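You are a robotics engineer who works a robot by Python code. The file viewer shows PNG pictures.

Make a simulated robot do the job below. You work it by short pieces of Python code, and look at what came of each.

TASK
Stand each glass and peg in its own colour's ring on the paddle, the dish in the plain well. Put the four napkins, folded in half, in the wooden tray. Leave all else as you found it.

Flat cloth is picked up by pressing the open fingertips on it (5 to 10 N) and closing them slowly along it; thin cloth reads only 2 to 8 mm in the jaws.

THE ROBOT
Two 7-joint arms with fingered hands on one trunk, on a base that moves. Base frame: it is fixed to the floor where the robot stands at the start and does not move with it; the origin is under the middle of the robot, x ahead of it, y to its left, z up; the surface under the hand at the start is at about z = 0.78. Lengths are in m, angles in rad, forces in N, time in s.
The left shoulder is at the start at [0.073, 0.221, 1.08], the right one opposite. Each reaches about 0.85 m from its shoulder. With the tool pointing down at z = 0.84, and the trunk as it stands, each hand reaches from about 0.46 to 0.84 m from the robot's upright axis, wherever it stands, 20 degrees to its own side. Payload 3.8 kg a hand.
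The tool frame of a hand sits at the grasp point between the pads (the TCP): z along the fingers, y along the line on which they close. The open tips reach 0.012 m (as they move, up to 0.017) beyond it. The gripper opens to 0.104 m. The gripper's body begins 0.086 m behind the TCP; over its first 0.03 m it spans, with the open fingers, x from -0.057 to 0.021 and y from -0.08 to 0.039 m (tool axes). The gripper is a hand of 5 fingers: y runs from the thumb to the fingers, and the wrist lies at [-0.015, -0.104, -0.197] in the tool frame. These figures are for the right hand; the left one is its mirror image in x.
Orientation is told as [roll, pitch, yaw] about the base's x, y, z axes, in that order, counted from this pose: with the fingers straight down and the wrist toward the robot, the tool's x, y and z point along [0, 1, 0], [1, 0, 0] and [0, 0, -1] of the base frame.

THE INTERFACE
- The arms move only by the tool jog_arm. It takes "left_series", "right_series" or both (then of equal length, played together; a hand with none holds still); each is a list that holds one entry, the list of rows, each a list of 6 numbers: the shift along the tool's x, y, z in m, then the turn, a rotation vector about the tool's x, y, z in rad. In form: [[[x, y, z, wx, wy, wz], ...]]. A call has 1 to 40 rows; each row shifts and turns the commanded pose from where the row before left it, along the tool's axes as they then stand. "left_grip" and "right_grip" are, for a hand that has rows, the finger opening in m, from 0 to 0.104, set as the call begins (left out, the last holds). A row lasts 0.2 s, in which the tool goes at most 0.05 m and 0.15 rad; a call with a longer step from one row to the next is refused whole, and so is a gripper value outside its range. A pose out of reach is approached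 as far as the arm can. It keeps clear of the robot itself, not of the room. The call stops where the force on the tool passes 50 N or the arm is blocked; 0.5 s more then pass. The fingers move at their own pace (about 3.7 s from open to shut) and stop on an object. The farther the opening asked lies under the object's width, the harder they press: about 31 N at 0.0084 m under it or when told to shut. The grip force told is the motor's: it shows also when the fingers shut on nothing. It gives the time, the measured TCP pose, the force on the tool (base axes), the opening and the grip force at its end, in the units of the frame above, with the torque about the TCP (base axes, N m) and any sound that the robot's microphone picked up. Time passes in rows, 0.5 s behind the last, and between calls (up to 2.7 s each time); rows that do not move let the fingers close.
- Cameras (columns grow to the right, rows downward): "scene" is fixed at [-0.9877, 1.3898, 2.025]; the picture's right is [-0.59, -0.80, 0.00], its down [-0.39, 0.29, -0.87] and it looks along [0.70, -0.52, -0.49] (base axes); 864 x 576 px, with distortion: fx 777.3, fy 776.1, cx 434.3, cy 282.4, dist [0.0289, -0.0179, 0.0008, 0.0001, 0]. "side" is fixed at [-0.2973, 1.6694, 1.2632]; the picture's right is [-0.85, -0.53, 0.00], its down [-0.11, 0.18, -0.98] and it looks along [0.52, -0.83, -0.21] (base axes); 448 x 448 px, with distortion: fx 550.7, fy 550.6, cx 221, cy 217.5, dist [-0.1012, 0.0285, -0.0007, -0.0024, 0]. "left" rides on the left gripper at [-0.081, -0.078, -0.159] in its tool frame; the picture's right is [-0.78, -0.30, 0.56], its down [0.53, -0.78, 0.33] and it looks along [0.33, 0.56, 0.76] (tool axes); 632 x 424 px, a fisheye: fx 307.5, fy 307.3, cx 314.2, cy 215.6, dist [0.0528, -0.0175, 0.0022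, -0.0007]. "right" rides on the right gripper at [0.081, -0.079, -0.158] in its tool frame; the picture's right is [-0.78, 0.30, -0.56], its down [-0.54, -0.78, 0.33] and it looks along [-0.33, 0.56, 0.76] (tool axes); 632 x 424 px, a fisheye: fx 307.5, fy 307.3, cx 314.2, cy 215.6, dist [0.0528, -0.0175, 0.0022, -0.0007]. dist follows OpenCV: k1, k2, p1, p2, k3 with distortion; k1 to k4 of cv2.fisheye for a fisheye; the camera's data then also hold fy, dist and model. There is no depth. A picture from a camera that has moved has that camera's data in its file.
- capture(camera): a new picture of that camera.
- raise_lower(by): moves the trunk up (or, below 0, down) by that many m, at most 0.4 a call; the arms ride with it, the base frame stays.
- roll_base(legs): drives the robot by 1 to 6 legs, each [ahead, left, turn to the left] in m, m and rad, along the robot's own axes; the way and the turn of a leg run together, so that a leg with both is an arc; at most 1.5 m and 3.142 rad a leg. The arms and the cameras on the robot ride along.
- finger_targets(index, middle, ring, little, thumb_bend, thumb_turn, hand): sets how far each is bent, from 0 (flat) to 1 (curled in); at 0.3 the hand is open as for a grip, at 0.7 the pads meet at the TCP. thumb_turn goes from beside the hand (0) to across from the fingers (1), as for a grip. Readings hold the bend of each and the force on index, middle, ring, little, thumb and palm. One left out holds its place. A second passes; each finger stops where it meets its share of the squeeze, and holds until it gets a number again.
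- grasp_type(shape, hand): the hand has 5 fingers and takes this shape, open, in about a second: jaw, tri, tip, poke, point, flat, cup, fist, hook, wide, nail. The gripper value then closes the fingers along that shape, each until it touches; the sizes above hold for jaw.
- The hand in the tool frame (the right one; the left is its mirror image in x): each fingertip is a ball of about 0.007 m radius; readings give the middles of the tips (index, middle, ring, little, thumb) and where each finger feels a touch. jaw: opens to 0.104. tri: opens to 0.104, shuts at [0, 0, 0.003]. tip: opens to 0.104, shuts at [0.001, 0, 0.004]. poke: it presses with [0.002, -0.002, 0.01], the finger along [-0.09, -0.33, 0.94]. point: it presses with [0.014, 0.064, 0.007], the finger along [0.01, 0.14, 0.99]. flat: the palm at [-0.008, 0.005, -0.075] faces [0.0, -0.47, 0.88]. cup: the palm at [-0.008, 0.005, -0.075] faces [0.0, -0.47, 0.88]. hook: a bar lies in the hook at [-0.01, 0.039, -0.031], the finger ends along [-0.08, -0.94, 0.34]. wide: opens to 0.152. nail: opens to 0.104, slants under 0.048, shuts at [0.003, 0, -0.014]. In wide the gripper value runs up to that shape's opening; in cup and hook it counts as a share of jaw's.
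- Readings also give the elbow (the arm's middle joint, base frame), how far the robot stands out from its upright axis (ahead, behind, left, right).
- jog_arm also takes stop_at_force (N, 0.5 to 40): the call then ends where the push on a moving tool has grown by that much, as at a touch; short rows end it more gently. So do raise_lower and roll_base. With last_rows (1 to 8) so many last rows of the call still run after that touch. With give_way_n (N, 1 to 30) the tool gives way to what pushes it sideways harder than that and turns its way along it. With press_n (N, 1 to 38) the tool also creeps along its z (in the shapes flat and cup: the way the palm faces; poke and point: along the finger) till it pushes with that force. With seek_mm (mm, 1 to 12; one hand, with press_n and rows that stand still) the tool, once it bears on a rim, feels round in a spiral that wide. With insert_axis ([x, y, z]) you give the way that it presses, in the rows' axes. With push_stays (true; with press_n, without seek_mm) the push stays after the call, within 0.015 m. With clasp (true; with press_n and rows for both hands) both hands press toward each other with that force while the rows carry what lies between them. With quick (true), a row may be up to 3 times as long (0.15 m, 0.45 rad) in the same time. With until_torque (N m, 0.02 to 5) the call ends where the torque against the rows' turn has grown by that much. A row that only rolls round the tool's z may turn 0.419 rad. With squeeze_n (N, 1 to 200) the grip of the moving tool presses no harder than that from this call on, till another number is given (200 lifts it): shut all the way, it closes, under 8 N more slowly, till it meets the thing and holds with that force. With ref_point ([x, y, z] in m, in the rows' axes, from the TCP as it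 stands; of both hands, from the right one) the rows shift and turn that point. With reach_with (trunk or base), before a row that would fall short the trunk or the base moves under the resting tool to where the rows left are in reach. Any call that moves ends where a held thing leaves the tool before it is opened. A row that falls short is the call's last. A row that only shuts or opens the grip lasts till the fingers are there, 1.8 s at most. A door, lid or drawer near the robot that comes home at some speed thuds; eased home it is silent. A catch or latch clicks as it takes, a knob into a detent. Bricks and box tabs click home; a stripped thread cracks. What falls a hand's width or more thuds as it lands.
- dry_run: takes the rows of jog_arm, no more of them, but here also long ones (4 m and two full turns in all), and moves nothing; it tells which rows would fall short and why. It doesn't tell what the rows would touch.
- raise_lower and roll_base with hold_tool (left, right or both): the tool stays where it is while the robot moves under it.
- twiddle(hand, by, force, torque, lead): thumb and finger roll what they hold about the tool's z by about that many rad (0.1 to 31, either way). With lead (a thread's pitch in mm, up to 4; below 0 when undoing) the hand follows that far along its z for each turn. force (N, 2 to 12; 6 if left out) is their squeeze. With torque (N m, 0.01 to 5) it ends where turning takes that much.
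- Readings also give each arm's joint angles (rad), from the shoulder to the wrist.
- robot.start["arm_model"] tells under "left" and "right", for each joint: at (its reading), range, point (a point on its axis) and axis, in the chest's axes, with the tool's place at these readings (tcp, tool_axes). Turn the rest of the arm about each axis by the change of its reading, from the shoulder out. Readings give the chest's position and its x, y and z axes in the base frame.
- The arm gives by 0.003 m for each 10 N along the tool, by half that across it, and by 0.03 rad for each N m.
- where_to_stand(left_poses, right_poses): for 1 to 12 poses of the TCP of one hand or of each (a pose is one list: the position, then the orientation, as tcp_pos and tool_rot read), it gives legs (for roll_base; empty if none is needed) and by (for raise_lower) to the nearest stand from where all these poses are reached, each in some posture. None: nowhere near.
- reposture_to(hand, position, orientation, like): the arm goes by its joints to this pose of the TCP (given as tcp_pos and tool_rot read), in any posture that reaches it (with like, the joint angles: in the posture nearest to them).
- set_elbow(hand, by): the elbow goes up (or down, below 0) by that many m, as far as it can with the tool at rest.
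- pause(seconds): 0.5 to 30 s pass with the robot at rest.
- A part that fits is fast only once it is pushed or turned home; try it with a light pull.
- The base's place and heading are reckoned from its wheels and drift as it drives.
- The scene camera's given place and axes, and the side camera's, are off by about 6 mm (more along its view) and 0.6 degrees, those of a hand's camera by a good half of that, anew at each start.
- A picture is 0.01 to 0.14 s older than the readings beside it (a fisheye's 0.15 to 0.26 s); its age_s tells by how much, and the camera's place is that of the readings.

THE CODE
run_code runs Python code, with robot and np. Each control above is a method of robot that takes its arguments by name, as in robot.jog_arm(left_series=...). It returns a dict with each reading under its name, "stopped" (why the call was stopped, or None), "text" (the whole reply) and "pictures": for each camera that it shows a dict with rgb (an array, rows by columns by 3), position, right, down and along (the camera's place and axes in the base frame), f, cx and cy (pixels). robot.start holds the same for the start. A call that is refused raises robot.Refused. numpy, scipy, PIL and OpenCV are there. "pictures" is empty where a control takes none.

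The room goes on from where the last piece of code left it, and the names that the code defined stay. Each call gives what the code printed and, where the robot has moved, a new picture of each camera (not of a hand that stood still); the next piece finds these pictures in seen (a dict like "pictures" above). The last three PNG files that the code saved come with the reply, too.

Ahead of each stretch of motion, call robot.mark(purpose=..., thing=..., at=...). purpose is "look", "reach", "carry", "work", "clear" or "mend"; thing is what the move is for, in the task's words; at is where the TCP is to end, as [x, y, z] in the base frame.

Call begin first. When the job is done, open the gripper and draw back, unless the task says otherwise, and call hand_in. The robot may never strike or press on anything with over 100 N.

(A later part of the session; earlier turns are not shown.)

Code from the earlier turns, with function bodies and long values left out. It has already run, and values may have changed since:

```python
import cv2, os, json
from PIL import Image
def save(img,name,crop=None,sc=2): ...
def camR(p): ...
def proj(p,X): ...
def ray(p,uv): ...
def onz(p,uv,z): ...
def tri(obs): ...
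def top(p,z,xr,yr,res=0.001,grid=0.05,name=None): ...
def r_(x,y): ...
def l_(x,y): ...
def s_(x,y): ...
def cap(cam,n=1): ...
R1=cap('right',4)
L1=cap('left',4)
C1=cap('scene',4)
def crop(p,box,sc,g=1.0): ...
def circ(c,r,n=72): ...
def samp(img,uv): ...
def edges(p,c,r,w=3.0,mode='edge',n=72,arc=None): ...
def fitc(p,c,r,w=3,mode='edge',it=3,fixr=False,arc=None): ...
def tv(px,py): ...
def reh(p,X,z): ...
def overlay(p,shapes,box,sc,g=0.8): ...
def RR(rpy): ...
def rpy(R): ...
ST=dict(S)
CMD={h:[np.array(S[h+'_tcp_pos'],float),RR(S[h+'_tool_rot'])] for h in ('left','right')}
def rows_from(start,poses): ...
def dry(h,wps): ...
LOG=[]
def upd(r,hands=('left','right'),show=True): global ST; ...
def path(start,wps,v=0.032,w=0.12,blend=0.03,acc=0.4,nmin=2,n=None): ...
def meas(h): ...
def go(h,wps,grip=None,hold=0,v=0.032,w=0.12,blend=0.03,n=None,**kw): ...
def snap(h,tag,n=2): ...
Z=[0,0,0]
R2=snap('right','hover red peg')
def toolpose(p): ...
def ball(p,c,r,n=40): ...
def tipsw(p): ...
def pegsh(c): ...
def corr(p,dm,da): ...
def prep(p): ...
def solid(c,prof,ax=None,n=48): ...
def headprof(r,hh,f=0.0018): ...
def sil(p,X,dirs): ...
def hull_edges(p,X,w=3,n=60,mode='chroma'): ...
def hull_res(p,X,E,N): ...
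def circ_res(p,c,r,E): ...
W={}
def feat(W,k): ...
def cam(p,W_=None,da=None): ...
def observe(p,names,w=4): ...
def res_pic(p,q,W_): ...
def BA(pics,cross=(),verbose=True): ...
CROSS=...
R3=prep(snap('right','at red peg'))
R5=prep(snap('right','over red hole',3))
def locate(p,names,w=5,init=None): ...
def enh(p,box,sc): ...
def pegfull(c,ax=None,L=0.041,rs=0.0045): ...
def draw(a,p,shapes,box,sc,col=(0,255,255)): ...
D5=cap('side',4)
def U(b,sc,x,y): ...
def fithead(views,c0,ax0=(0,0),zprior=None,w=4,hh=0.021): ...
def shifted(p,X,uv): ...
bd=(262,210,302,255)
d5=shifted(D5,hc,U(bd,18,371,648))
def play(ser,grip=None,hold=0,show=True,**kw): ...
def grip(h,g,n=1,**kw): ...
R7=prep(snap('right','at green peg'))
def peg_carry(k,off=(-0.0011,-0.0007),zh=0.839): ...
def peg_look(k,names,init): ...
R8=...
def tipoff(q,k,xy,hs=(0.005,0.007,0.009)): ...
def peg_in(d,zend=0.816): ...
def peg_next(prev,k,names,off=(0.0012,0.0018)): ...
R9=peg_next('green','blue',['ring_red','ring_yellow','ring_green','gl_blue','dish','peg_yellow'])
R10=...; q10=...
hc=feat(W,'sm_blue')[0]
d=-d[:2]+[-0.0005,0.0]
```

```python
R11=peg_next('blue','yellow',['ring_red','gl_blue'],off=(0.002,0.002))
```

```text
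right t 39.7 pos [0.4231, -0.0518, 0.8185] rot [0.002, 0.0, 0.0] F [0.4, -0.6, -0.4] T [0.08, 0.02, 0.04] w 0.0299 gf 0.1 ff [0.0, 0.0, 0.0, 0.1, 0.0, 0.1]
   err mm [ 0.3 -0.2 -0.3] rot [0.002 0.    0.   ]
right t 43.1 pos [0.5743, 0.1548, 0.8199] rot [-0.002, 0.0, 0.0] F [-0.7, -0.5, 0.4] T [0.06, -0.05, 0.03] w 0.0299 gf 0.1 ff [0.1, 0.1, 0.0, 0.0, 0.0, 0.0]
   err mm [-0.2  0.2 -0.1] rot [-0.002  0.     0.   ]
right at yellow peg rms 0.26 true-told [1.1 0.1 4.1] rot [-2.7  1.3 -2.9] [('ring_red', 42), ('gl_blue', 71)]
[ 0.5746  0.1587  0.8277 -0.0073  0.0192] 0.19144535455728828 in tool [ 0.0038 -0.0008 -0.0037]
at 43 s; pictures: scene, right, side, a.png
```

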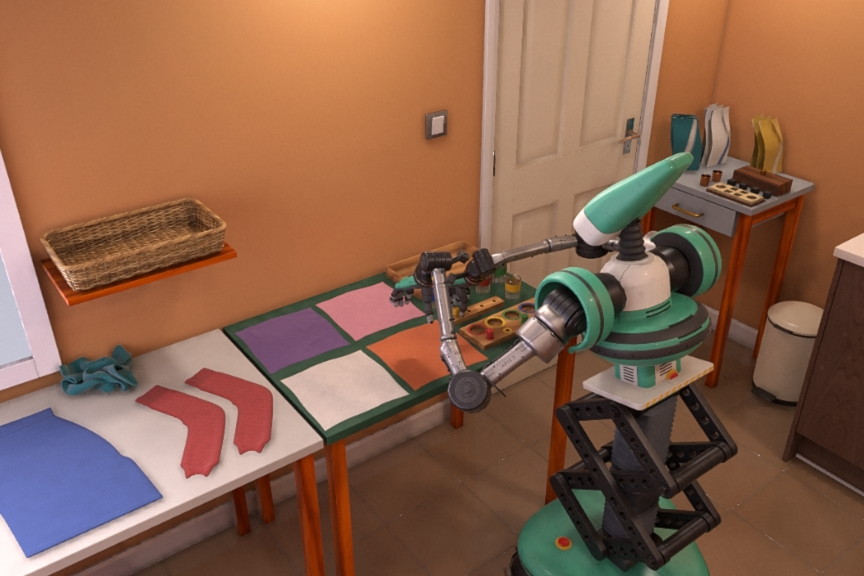

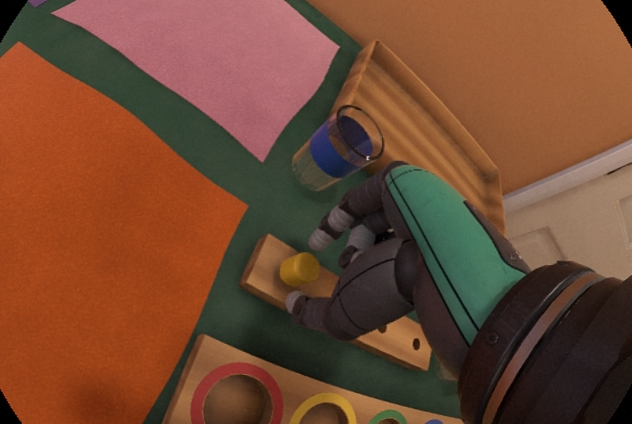

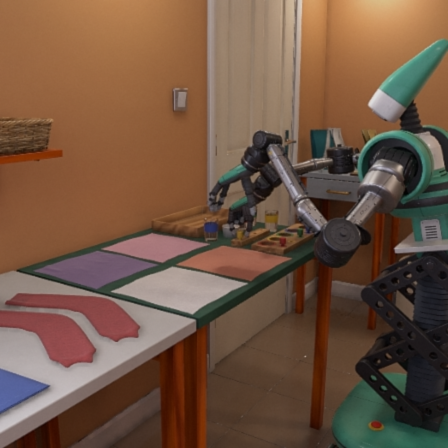

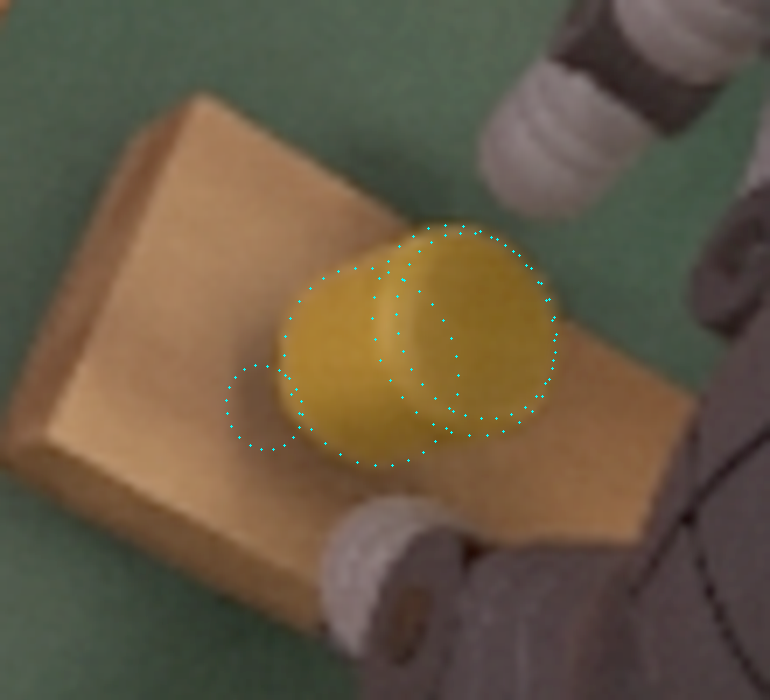

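```python
def corner(p,uv,win=4):
    g=p['rgb'].astype(np.float32); g=(g[...,0]-0.8*g[...,1]).astype(np.float32)
    c=cv2.cornerSubPix(g,np.array([[uv]],np.float32),(win,win),(-1,-1),(3,40,0.01))[0,0]; return c.astype(float)
def addpts(p,names):
    q=cam(p); p['obs']=[o for o in p['obs'] if o[1] not in names]
    for k in names:
        uv=proj(q,np.r_[W[k],W['zt']])
        if 6<uv[0]<626 and 6<uv[1]<418:
            c=corner(p,uv)
            if np.linalg.norm(c-uv)<5: p['obs'].append(('pt',k,c))
ALL=[R1,L1,R2,R3,R5,R7,R8,R9,R10,R11]
for p in ALL: addpts(p,['pinkNR','orFR','pinkFR'])
observe(R11,['ring_yellow','ring_green','peg_yellow'])
BA(ALL,CROSS)
for k,v in W.items(): print(k,np.round(v*1000,1),end='; ')
print()
for p,k in ((R3,'red'),(R7,'green'),(R9,'blue'),(R11,'yellow')):
    T=cam(p)['T']; print(k,T[1].T@(feat(W,'peg_'+k)[0]-T[0])*1000)
Lx=snap('left','x');Image.fromarray(crop(Lx,(450,30,600,180),7,0.8)).save('b.png')
```

```text
right start rms 0.3 [-0.   1.3 -0.5 -4.2  2.   0.3]
left start rms 0.24 [-0.5 -1.1 -0.6 -0.3  2.5  3.4]
right hover red peg rms 0.26 [ 0.1  1.3 -0.1 -3.2  4.  -0.3]
right at red peg rms 0.29 [ 0.2  0.4 -0.2 -3.1  2.6 -0.6]
right over red hole rms 0.37 [ 1.1  1.1  2.  -3.7  0.9 -1.7]
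right at green peg rms 0.25 [ 0.8  1.1 -1.3 -3.   1.8 -1.5]
right over green hole rms 0.34 [ 0.6  0.3  2.1 -3.6  0.6 -1.2]
right at blue peg rms 0.41 [ 0.7  1.3 -0.8 -2.5  2.5 -2. ]
right over blue hole rms 0.32 [-0.5  0.8 -0.4 -3.4  3.  -1.8]
right at yellow peg rms 0.32 [ 0.6  0.3  3.3 -3.1  1.9 -1.4]
ring_red [478.3 153.7]; sm_red [422.2 152.9]; gl_red [663.6 -20. ]; peg_red [576.4  56.7]; ring_yellow [479.3  85.7]; sm_yellow [423.2  85. ]; gl_yellow [578.7 -71.3]; peg_yellow [576.2 156.7]; ring_green [480.2  17.7]; sm_green [424.   16.9]; gl_green [ 685.2 -107.6]; peg_green [576.3   6.7]; ring_blue [481.1 -50.4]; sm_blue [424.9 -51.3]; gl_blue [685.1 165.4]; peg_blue [576.3 106.8]; plain [ 461.9 -121.7]; dish [660.2  77.8]; zp [795.4]; zg [849.2]; zd [813.2]; zpeg [823.]; r_ring [30.8]; r_sm [13.2]; r_gl [23.6]; r_dish [28.3]; r_plain [28.8]; r_peg [9.8]; h_peg [21.7]; pinkNR [659.1 208.2]; orFR [616.2 201. ]; pinkFR [913.9 202.5]; zt [778.1]; dm_right [ 0.6 -2.5 -2.3  7.  -1.5  3.1]; dm_left [-1.3 -0.6  0.6  4.8 -1.6  2.6]; da_right [ 0.4  0.9  0.4 -3.2  2.1 -1.1]; da_left [-0.3 -0.8 -0.4 -0.2  2.   2.8]; 
red [ 0.4046 -0.215  -3.3944]
green [ 0.7591  1.0156 -4.6442]
blue [ 0.3368  0.1919 -4.0844]
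yellow [1.6267 1.1887 0.2484]
at 43 s; pictures: b.png
```

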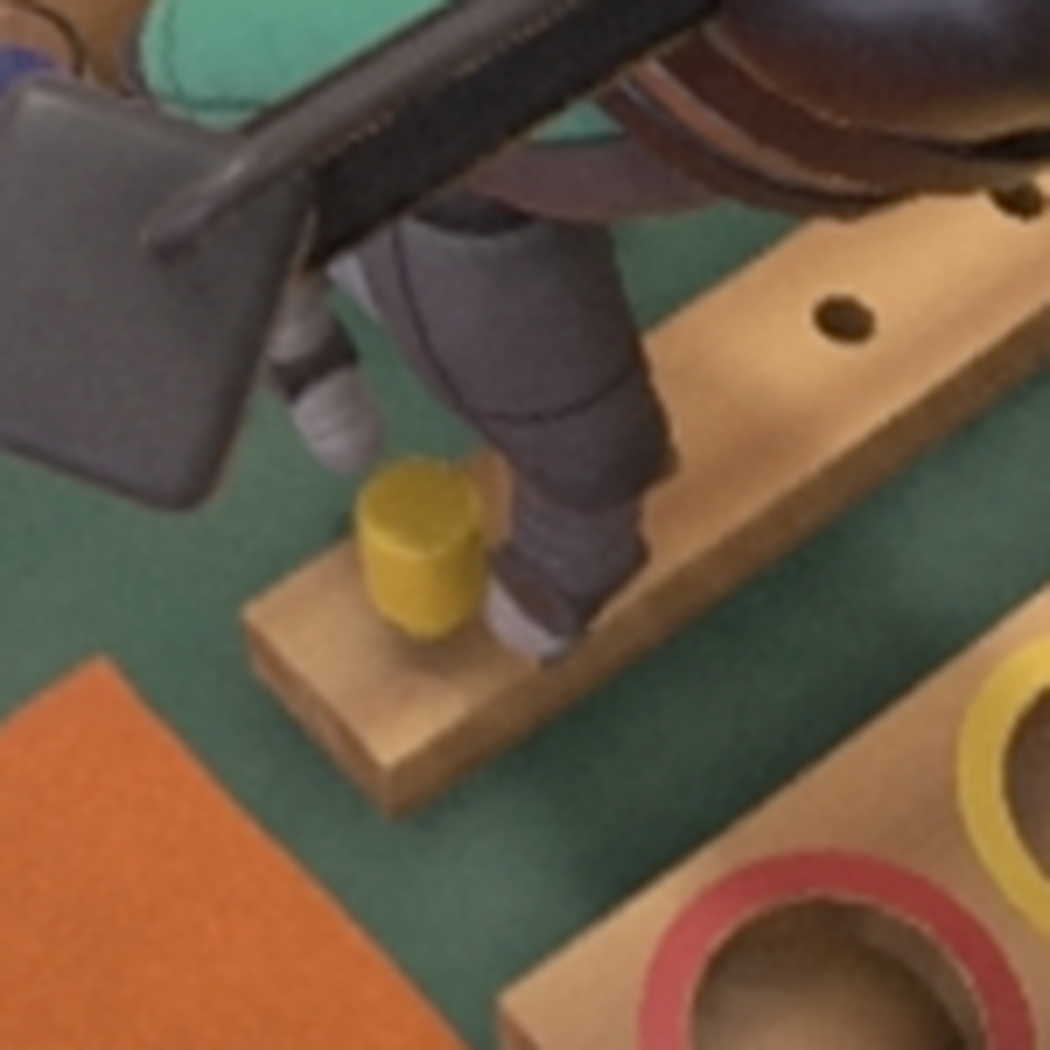

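```python
r=play({'right':[(CMD['right'][0]+[0,0.0003,-0.002],RR(Z)),(CMD['right'][0]+[0,0.0005,-0.004],RR(Z))]})
peg_carry('yellow',off=(-0.0014,-0.0008),zh=0.838)
R12,q12,x12,d12=peg_look('yellow',['ring_red','ring_yellow','sm_yellow','gl_blue','dish','gl_red'],R8['da'])
```

```text
right t 43.7 pos [0.5738, 0.1554, 0.8152] rot [0.0, 0.0, -0.001] F [0.3, -0.1, -0.1] T [0.02, 0.03, 0.02] w 0.0299 gf 0.0 ff [0.0, 0.1, 0.0, 0.0, 0.0, 0.0]
   err mm [-0.7  0.3 -0.8] rot [ 0.     0.    -0.001]
right t 45.2 pos [0.5739, 0.1553, 0.8154] rot [0.0, 0.0, 0.0] F [0.2, -0.5, 0.0] T [0.06, 0.02, 0.04] w 0.0148 gf 10.1 ff [8.0, 0.0, 0.1, 0.1, 7.9, 0.1]
   err mm [-0.6  0.2 -0.6] rot [0. 0. 0.]
[[0.0013, 0.0077, 0.0038], None, None, None, [0.0013, -0.0111, 0.0032]]
right t 48.5 pos [0.4218, 0.0834, 0.8374] rot [0.002, 0.0, -0.001] F [0.3, -0.2, -0.1] T [0.04, 0.04, 0.02] w 0.0159 gf 10.3 ff [8.8, 0.0, 0.0, 0.1, 8.9, 0.1]
   err mm [ 0.  -0.8 -0.6] rot [ 0.002 -0.    -0.001]
[[0.0008, 0.0084, 0.0037], None, None, None, [0.0018, -0.0116, 0.0037]]
right over yellow hole rms 0.36 true-told [0.5 0.9 1.7] rot [-3.8  0.3 -1.4] [('ring_red', 72), ('ring_yellow', 62), ('sm_yellow', 61), ('gl_blue', 49), ('dish', 70), ('gl_red', 56)]
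head [0.4221 0.0867 0.8508 0.0224 0.0078] 0.21506392287102472 in tool [ 0.0023 -0.0002 -0.0117] top-hole [-1.0741  1.7133 55.4038] tip-hole [-1.4     2.6543 13.4156]
at 48 s; pictures: scene, right, side, a.png
```

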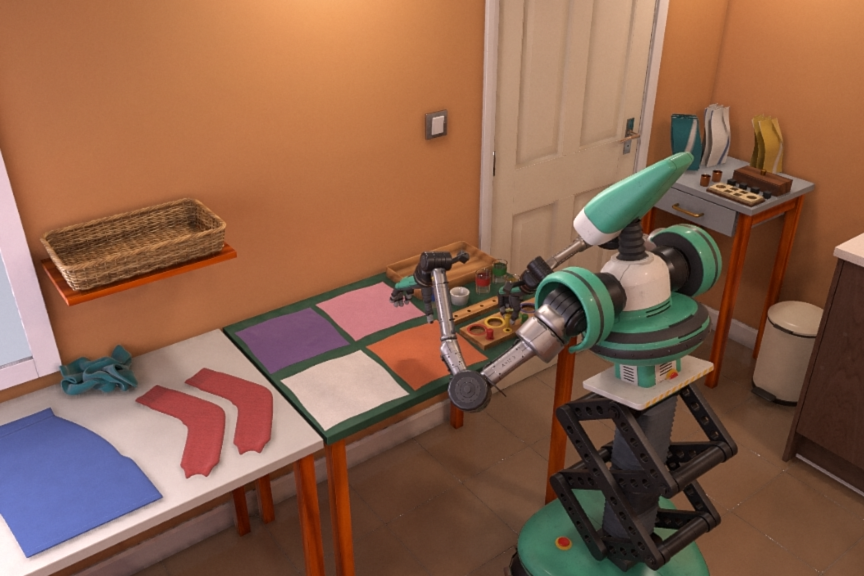

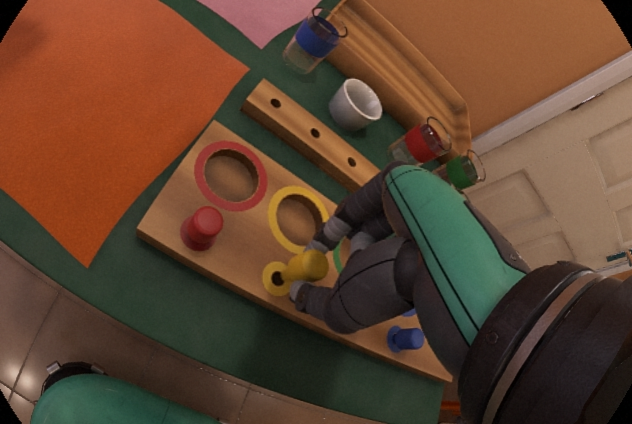

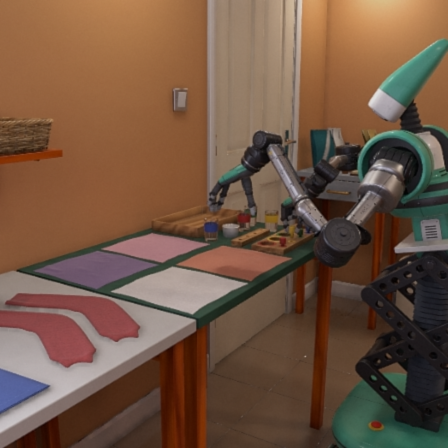

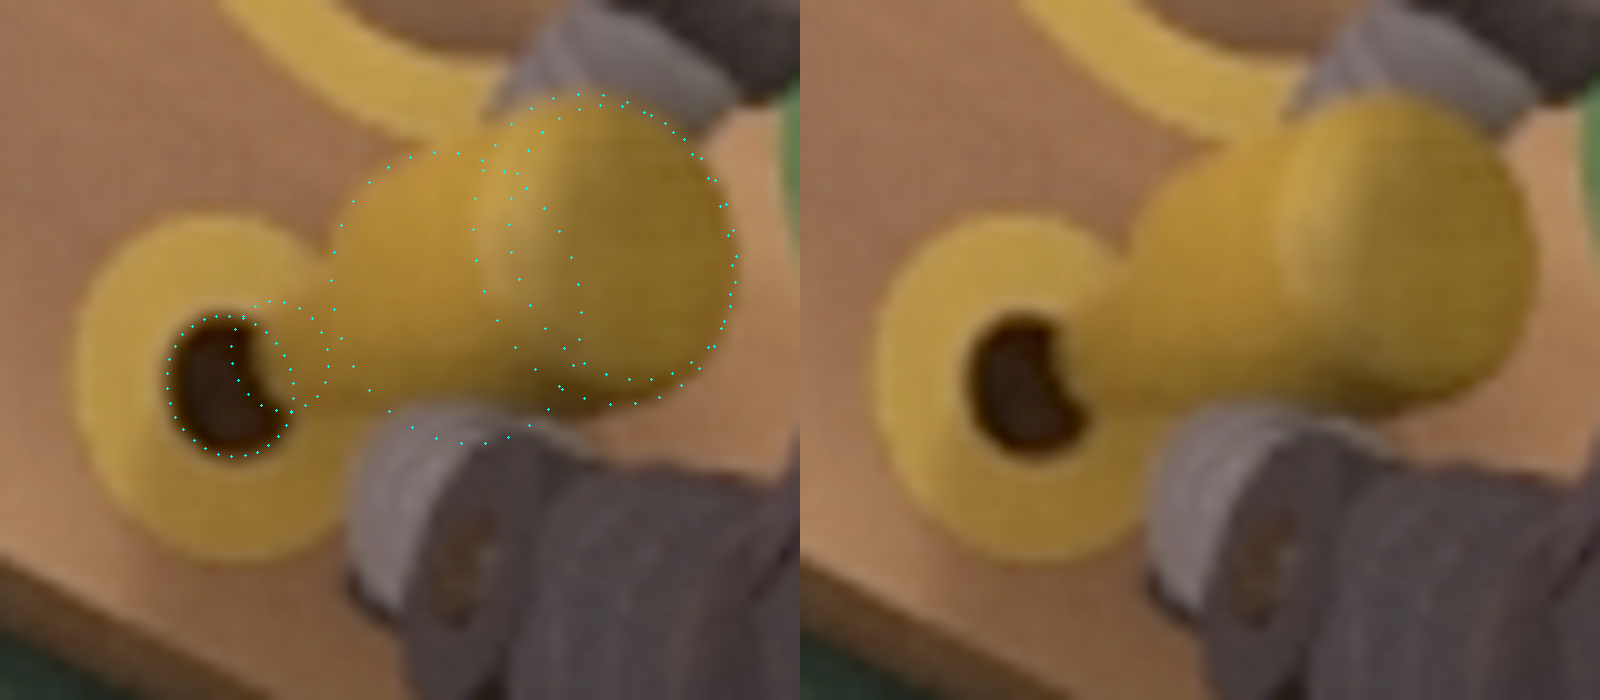

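```python
print(R12['age_s'],R11['age_s'],R10['age_s'],R8['age_s'],R5['age_s'])
R13,q13,x13,d13=peg_look('yellow',['ring_red','ring_yellow','sm_yellow','gl_blue','dish','gl_red'],R8['da'])
print(R13['age_s'],R13['position'],R12['position'])
r=robot.capture(camera='right');print(r['text'])
tipoff(q13,'yellow',(300,353),(0.009,0.011,0.013))
D=cap('side',4)
uv=proj(d5,feat(W,'sm_yellow')[0]).astype(int)
bb=(uv[0]-20,uv[1]-32,uv[0]+20,uv[1]+10)
hc=feat(W,'sm_yellow')[0]
d5=shifted(D5,feat(W,'sm_red')[0],U(bd,18,371,648))
Image.fromarray(draw(crop(D,bb,18,0.7),d5,[circ(hc,0.0131,30),circ(hc+[0,0,0.012],0.004,20)],bb,18)).save('b.png')
```

```text
0.245 0.25 0.242 0.243 0.228
right over yellow hole rms 0.34 true-told [0.5 0.9 1.5] rot [-3.5 -0.2 -1.4] [('ring_red', 72), ('ring_yellow', 63), ('sm_yellow', 63), ('gl_blue', 49), ('dish', 69), ('gl_red', 56)]
head [ 0.4216  0.0872  0.8511 -0.007  -0.0218] 0.22420492281918314 in tool [ 0.0029 -0.0007 -0.0122] top-hole [-1.532   2.2548 55.7525] tip-hole [-0.6153  1.9621 13.7636]
0.245 [0.3446 0.1647 0.9965] [0.3446 0.1647 0.9965]
taken
0.009 [ 1.414  -0.5079  9.    ]
0.011 [ 0.5768  0.331  11.    ]
0.013 [-0.2603  1.1699 13.    ]
at 48 s; pictures: a.png, b.png
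```

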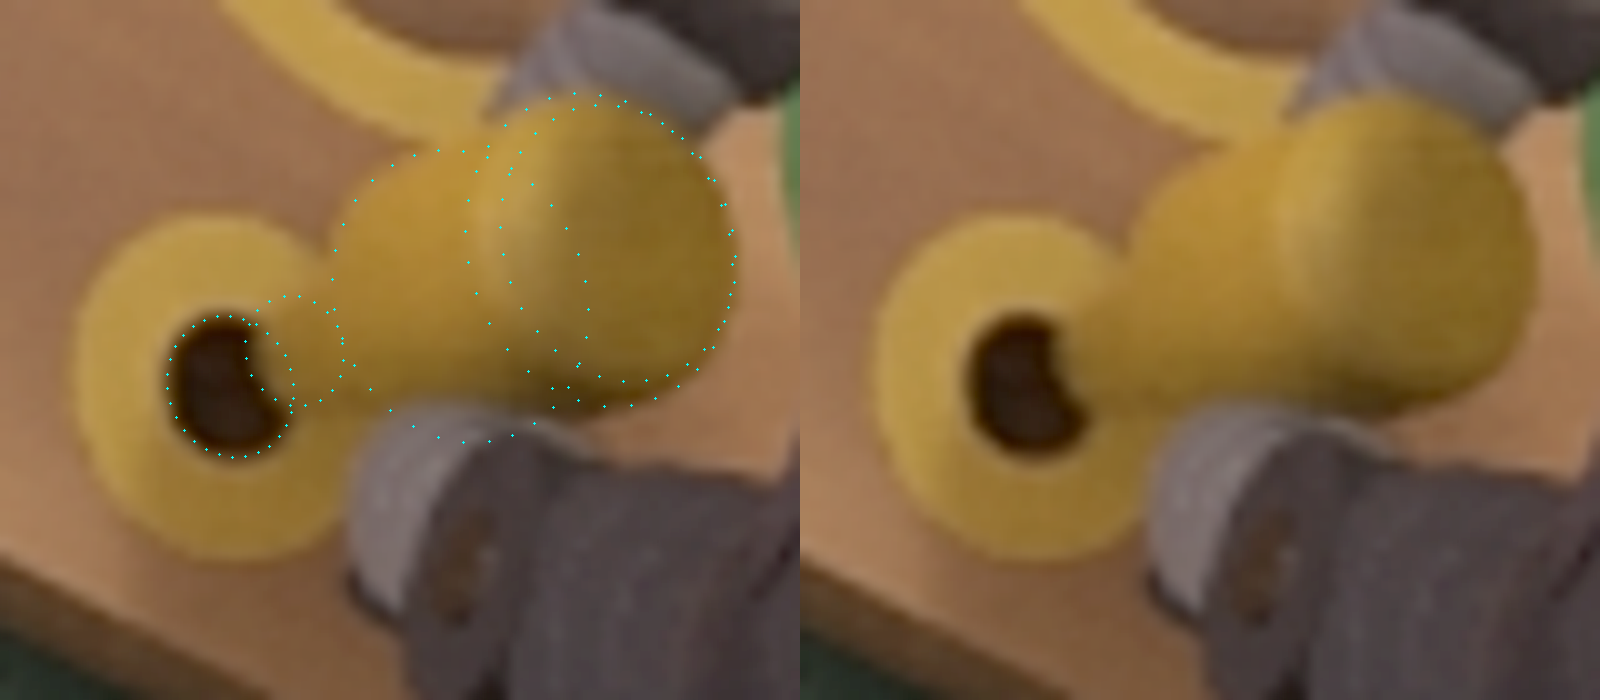

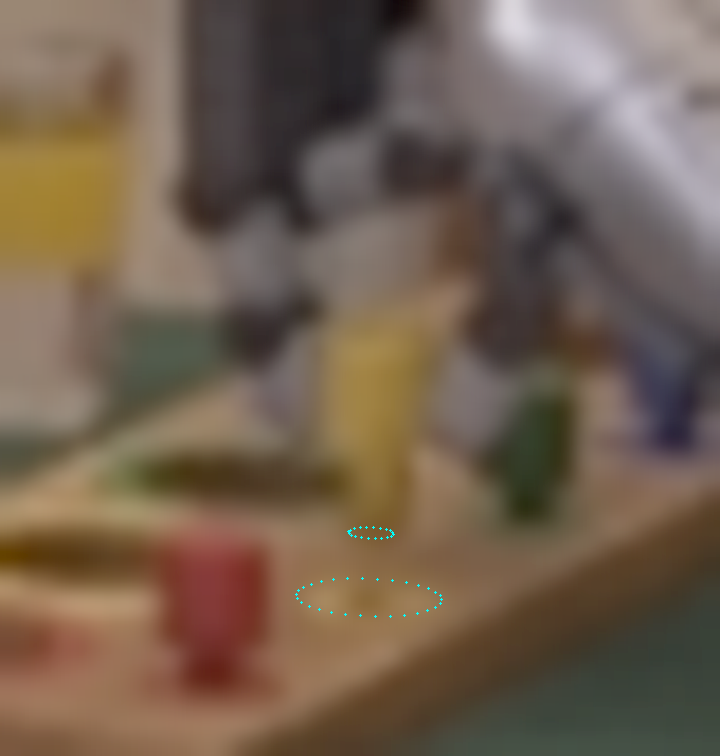

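```python
def peg_in(d,zend=0.816,f=3):
    p0=CMD['right'][0]+[d[0],d[1],0]; n=int(round((p0[2]-zend)/0.003))
    ps=[(np.r_[p0[:2],z],RR(Z)) for z in np.linspace(p0[2],zend,n+1)[1:]]
    r=play({'right':ps},stop_at_force=f); print(ST['right_touch'])
    p=snap('right','in',2); Image.fromarray(crop(p,(255,235,335,315),9,0.7)).save('a.png')
peg_in((0.0,-0.0001),0.811,4)
```

```text
STOPPED: stopped in row 9 (right hand): the force on the tool changed by as much as was asked; the commanded pose now lies on the row's line, as far along as the tool got
right t 51.0 pos [0.4216, 0.0833, 0.8142] rot [0.002, 0.0, 0.0] F [0.1, -0.7, 0.9] T [0.06, -0.03, 0.04] w 0.0168 gf 10.4 ff [9.3, 0.0, 0.0, 0.0, 9.2, 0.0]
   err mm [-0.2 -0.8 -0. ] rot [0.002 0.    0.   ]
[[0.001, 0.0091, 0.0039], None, None, None, [0.0017, -0.0115, 0.0027]]
at 51 s; pictures: scene, right, side, a.png
```

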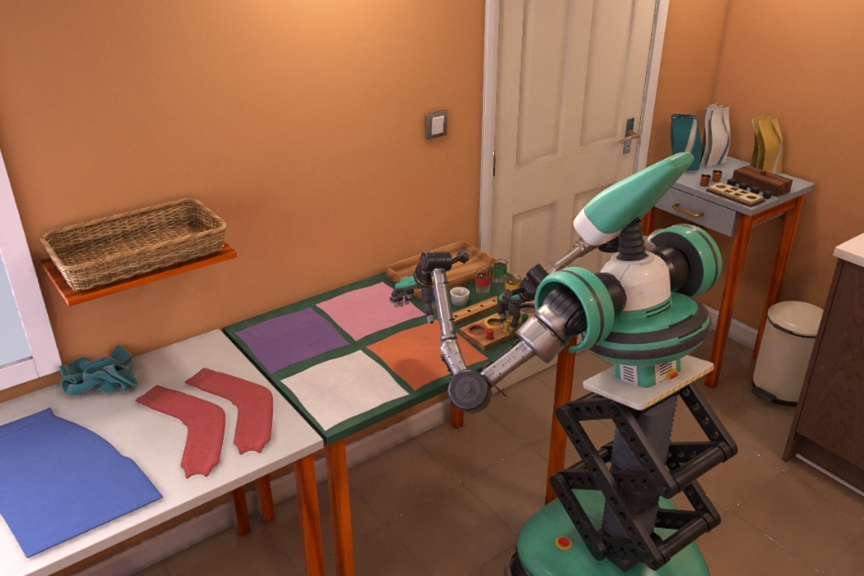

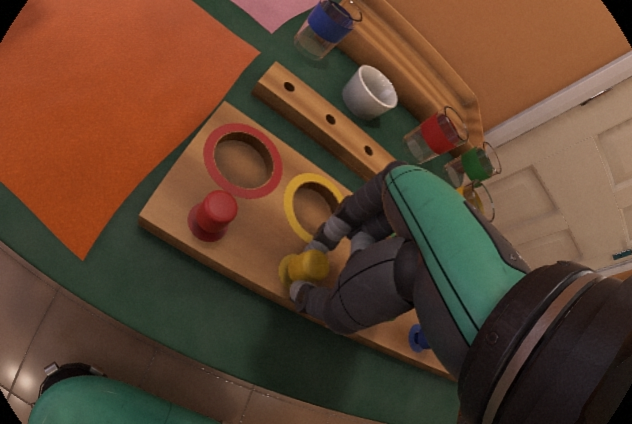

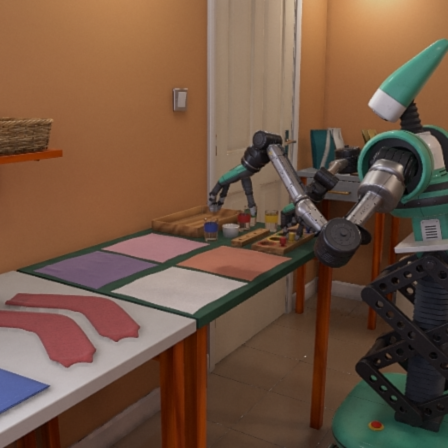

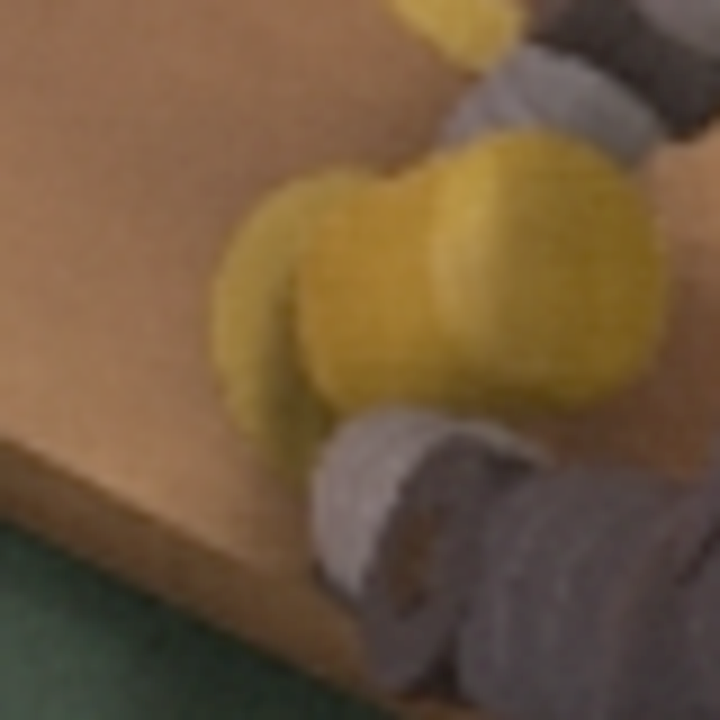

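```python
p0=CMD['right'][0].copy()
robot.mark(purpose='clear',thing='yellow peg',at=[p0[0],p0[1],0.88])
grip('right',0.032)
g=W['gl_red']
robot.mark(purpose='reach',thing='red glass',at=[g[0],g[1],0.835])
r=go('right',[([p0[0],p0[1],0.88],Z),([g[0]-0.001,g[1]+0.001,0.895],Z)],v=0.032,blend=0.025,grip=0.036)
r=upd(robot.grasp_type(shape='tri',hand='right'),('right',))
print(ST['right_fingertips'],ST['right_bend'])
R14=prep(snap('right','over red glass'))
q=locate(R14,['ring_red','ring_yellow','ring_green','gl_blue','gl_red','dish'],init=R3['da'])
Image.fromarray(crop(R14,(0,0,632,424),2.2,0.8)).save('a.png')
```

```text
right t 52.5 pos [0.4217, 0.0834, 0.8137] rot [0.002, 0.0, 0.0] F [0.3, -0.3, 0.0] T [0.03, 0.03, 0.02] w 0.0331 gf 0.1 ff [0.0, 0.0, 0.0, 0.0, 0.0, 0.1]
   err mm [-0.1 -0.7 -0.5] rot [0.002 0.    0.   ]
right t 55.5 pos [0.6624, -0.0192, 0.8949] rot [-0.002, 0.002, 0.0] F [-0.6, -0.4, -0.3] T [0.05, -0.1, 0.01] w 0.0368 gf 0.1 ff [0.0, 0.0, 0.0, 0.0, 0.0, 0.0]
   err mm [-0.2 -0.2 -0.1] rot [-0.002  0.002  0.   ]
right t 56.4 pos [0.662, -0.0192, 0.8945] rot [-0.003, -0.002, -0.002] F [0.0, 0.0, 0.3] T [-0.01, 0.02, -0.01] w 0.1027 gf 0.1 ff [0.0, 0.0, 0.0, 0.0, 0.0, 0.0]
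[[0.0085, 0.0588, 0.003], [-0.009, 0.0549, 0.005], [-0.0255, -0.0061, -0.0556], [-0.0362, -0.0073, -0.0626], [0.0004, -0.0589, 0.0017]] [0.31, 0.33, 0.95, 0.96, 0.33, 0.97]
right over red glass rms 0.49 true-told [ 0.8  1.7 -0.5] rot [-4.4 -0.8 -0.3] [('ring_yellow', 26), ('gl_blue', 71), ('gl_red', 69), ('dish', 71)]
at 56 s; pictures: scene, right, side, a.png
```

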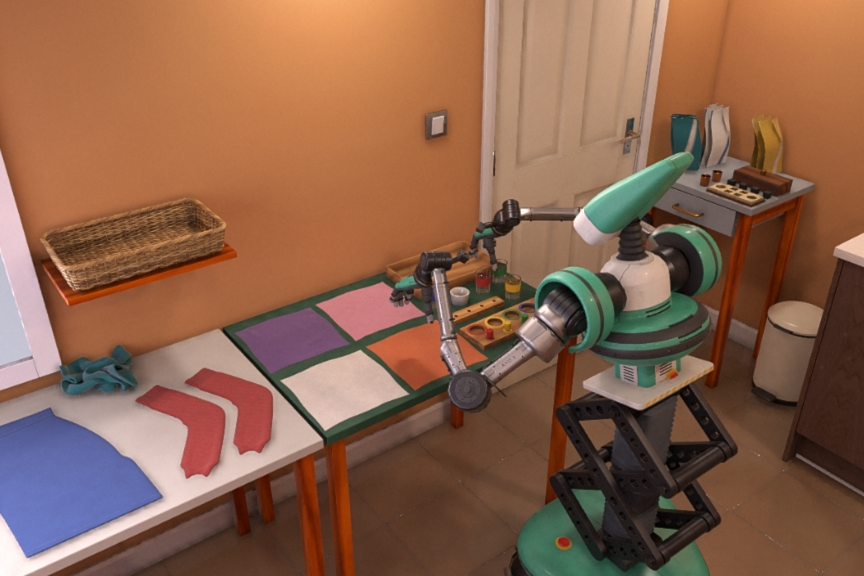

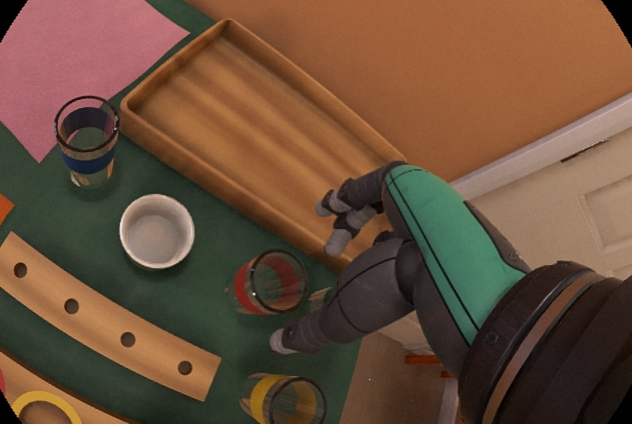

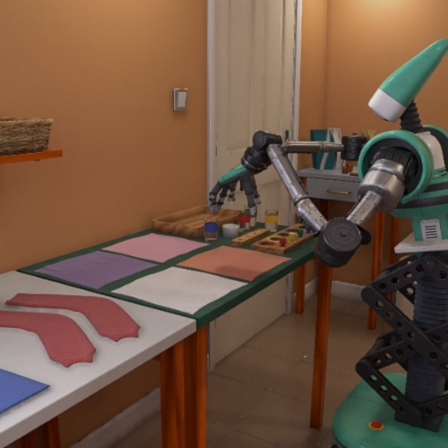

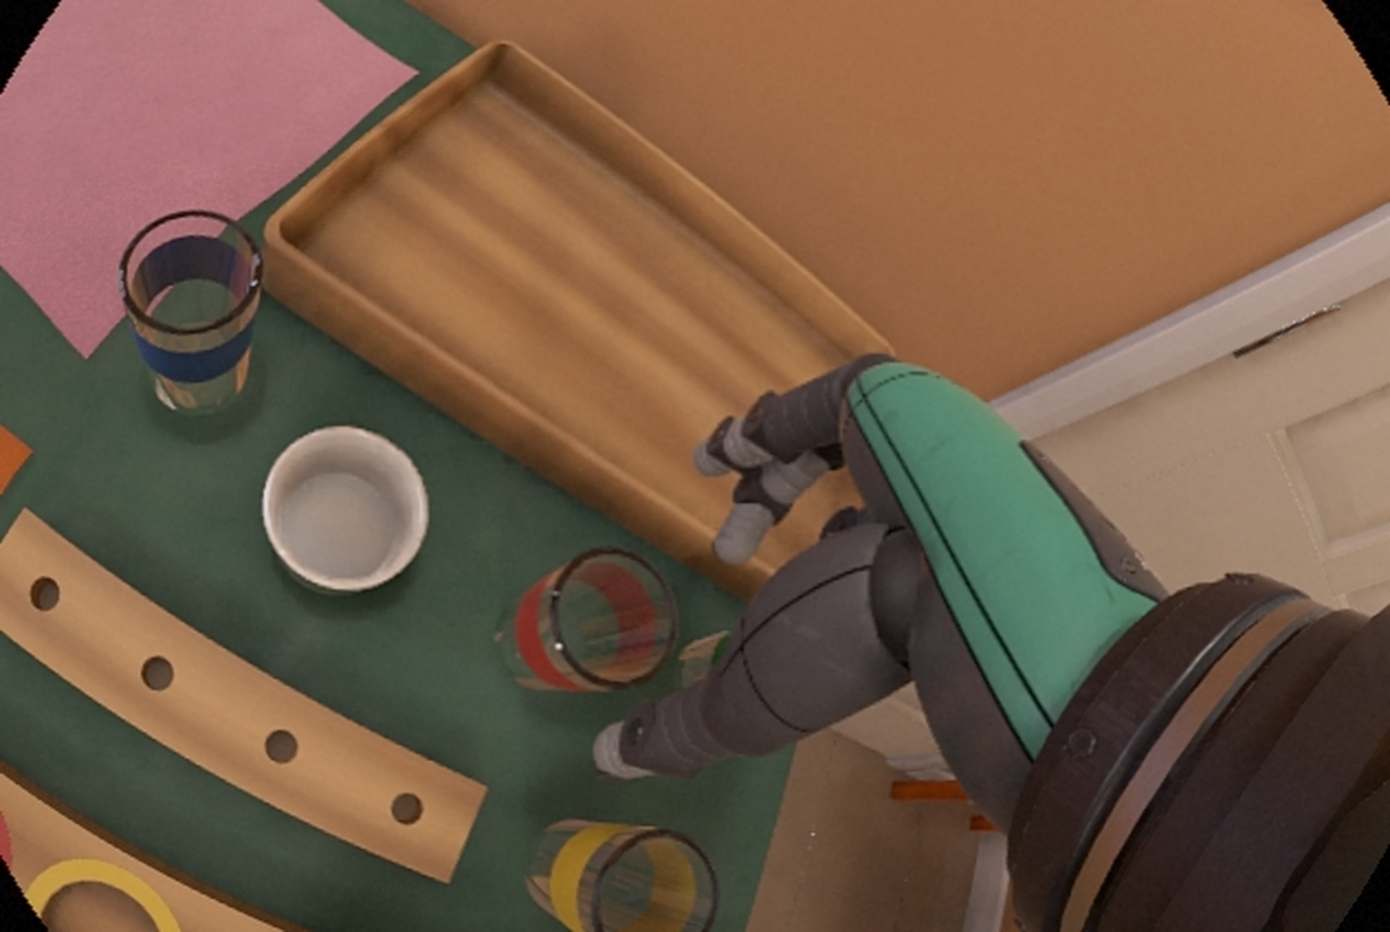

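```python
tg=np.r_[W['gl_red']-[0.0016,0.0022],0.834]
r=go('right',[([tg[0],tg[1],0.87],Z),(tg,Z)],v=0.018,grip=0.068,hold=1)
print(ST['right_fingertips'])
R15=prep(snap('right','at red glass'))
q=locate(R15,['gl_blue','gl_red','dish'],init=R14['da'])
T=q['T'];print('glass in tool',T[1].T@(feat(W,'gl_red')[0]-T[0]))
Image.fromarray(crop(R15,(200,170,400,380),5,0.8)).save('a.png')
```

```text
right t 58.7 pos [0.662, -0.0235, 0.834] rot [-0.002, -0.002, -0.002] F [-0.4, -0.2, -0.2] T [0.02, -0.07, 0.0] w 0.069 gf 0.1 ff [0.0, 0.1, 0.0, 0.0, 0.1, 0.1]
   err mm [-0.  -1.3 -0. ] rot [-0.002 -0.002 -0.002]
[[0.0096, 0.0407, 0.0035], [-0.0089, 0.0417, 0.0041], [-0.025, -0.0067, -0.0546], [-0.036, -0.0076, -0.0609], [0.0007, -0.0424, 0.0031]]
right at red glass rms 0.46 true-told [ 1.   1.9 -2.2] rot [-1.7  4.2 -4.9] [('gl_blue', 61), ('gl_red', 32), ('dish', 60)]
glass in tool [ 0.0016  0.0006 -0.0173]
at 59 s; pictures: scene, right, side, a.png
```

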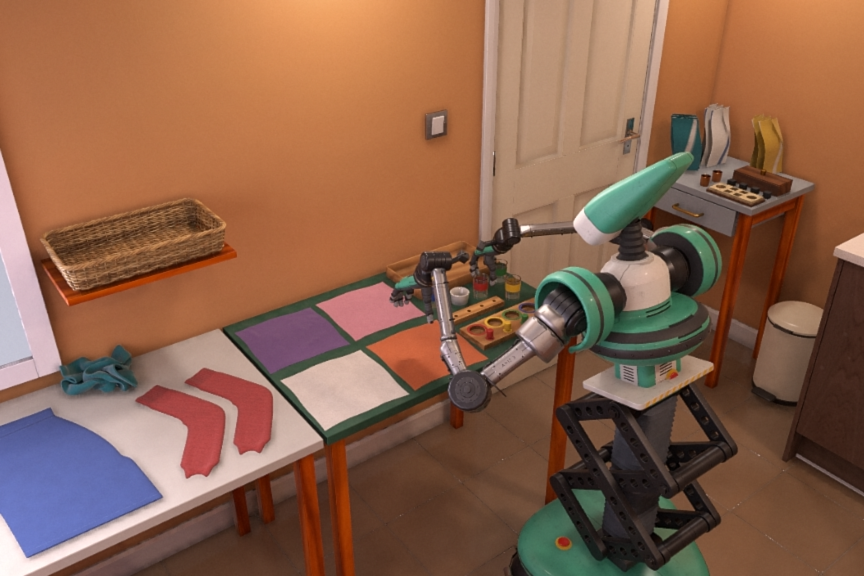

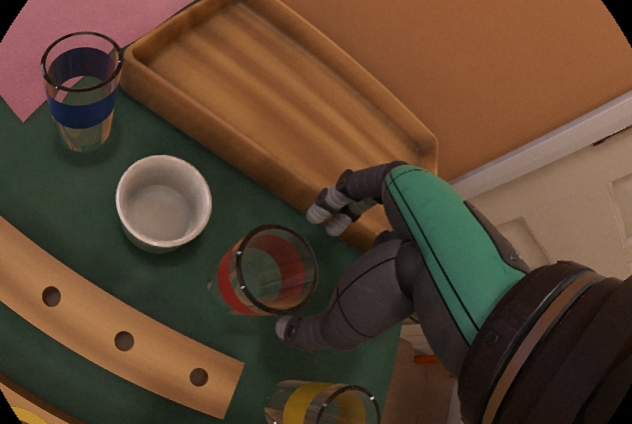

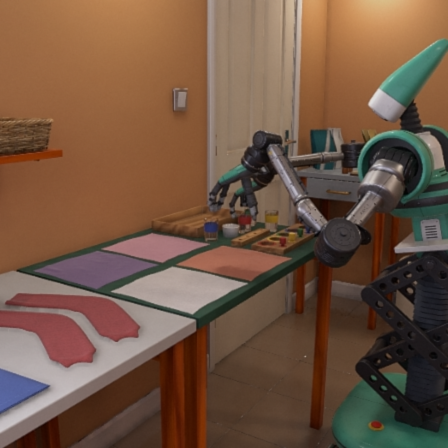

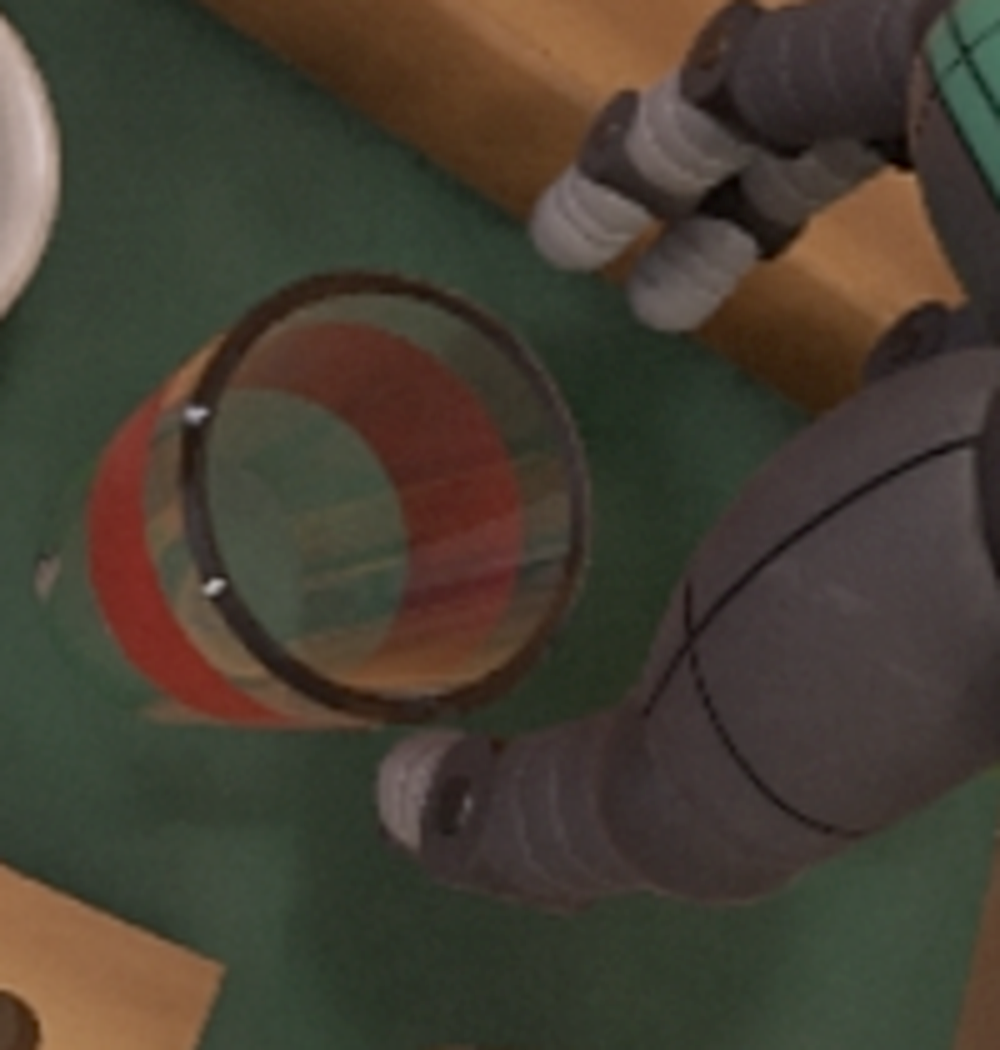

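```python
for l in LOG[-4:]: print(l['t'],l['right_tcp_pos'],l['right_joint angles'],l['right_elbow'],l['chest position'],l['robot x, y, heading'])
print(LOG[-1]['text'])
R16=prep(snap('right','at red glass 2',3))
q=locate(R16,['gl_blue','dish'],init=R14['da'])
c,r_g,e,n=fitc(q,onz(q,np.array([277,269.]),0.849),0.0236,5,'dark');print(c,r_g,e,n,feat(W,'gl_red'))
def glsh(c): return [circ(c,0.0245),circ(c-[0,0,0.071],0.0205)]
Image.fromarray(overlay(q,glsh(feat(W,'gl_red')[0])+glsh(c)+glsh(feat(W,'gl_yellow')[0])+glsh(feat(W,'gl_blue')[0])+[circ(*feat(W,'dish'))],(0,0,450,424),3)).save('a.png')
C=cap('scene',3);D=cap('side',3);L=snap('left','x')
Image.fromarray(np.hstack([crop(C1,(450,235,530,315),10,0.8),crop(C,(450,235,530,315),10,0.8)])).save('b.png')
Image.fromarray(np.hstack([crop(L1,(480,0,632,120),6,0.8),crop(L,(480,0,632,120),6,0.8)])).save('c.png')
```

```text
52.5 [0.4217, 0.0834, 0.8137] [1.651, 0.223, -1.669, 2.005, -2.381, 1.655, -1.356] [0.3609, -0.2571, 1.036] [0.0342, 0.0001, 1.0882] [0.0027, 0.0009, 0.003]
55.5 [0.6624, -0.0192, 0.8949] [1.778, 0.353, -1.513, 1.358, -2.154, 1.286, -2.068] [0.3569, -0.2939, 1.077] [0.0343, 0.0001, 1.0882] [0.0027, 0.0009, 0.003]
56.4 [0.662, -0.0192, 0.8945] [1.777, 0.354, -1.513, 1.363, -2.157, 1.286, -2.065] [0.357, -0.2949, 1.0769] [0.0343, 0.0001, 1.0882] [0.0027, 0.0009, 0.003]
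58.7 [0.662, -0.0235, 0.834] [1.693, 0.363, -1.569, 1.36, -2.234, 1.196, -2.014] [0.3549, -0.2969, 1.0509] [0.0343, 0.0001, 1.0882] [0.0027, 0.0009, 0.003]
t: 58.7
left_tcp_pos: [0.4674, 0.3739, 0.9492]
left_tool_rot: [-0.002, -0.009, 0.005]
left_force: [-0.3, -0.4, 0.4]
left_torque: [0.08, -0.01, 0.03]
left_grip_width: 0.1038
left_grip_force: 0.1
left_shape: jaw
left_bend: [0.3, 0.3, 0.3, 0.3, 0.3, 0.97]
left_finger forces: [0.1, 0.0, 0.1, 0.0, 0.0, 0.0]
left_fingertips: [[-0.0057, 0.0583, 0.0024], [0.0109, 0.059, 0.0045], [0.0279, 0.0596, -0.0002], [0.0426, 0.0571, -0.0195], [-0.0001, -0.0589, 0.0011]]
left_joint angles: [0.408, 0.932, 0.354, 2.183, 0.995, -1.737, 0.305]
left_elbow: [0.131, 0.462, 0.9221]
right_tcp_pos: [0.662, -0.0235, 0.834]
right_tool_rot: [-0.002, -0.002, -0.002]
right_force: [-0.4, -0.2, -0.2]
right_torque: [0.02, -0.07, 0.0]
right_grip_width: 0.069
right_grip_force: 0.1
right_shape: tri
right_bend: [0.44, 0.43, 0.95, 0.96, 0.44, 0.99]
right_finger forces: [0.0, 0.1, 0.0, 0.0, 0.1, 0.1]
right_fingertips: [[0.0096, 0.0407, 0.0035], [-0.0089, 0.0417, 0.0041], [-0.025, -0.0067, -0.0546], [-0.036, -0.0076, -0.0609], [0.0007, -0.0424, 0.0031]]
right_joint angles: [1.693, 0.363, -1.569, 1.36, -2.234, 1.196, -2.014]
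right_elbow: [0.3549, -0.2969, 1.0509]
right joints allow a turn about the tool's z of: [1.222, -0.698]
trunk travel left (down, up): [-0.165, 0.291]
robot x, y, heading: [0.0027, 0.0009, 0.003]
stands out: [0.73, 0.32, 0.54, 0.36]
chest position: [0.0343, 0.0001, 1.0882]
chest axes: [[0.9754, 0.0, -0.2205], [0.0, 1.0, -0.0001], [0.2205, 0.0001, 0.9754]]
right at red glass 2 rms 0.44 true-told [ 0.9  1.7 -1.9] rot [-1.7  4.9 -4.5] [('gl_blue', 61), ('dish', 60)]
[0.6461 0.0042 0.849 ] 0.022855745579239622 0.00010766828613020286 72 (array([ 0.6636, -0.02  ,  0.8492]), np.float64(0.02358185486729986))
at 59 s; pictures: a.png, b.png, c.png
```

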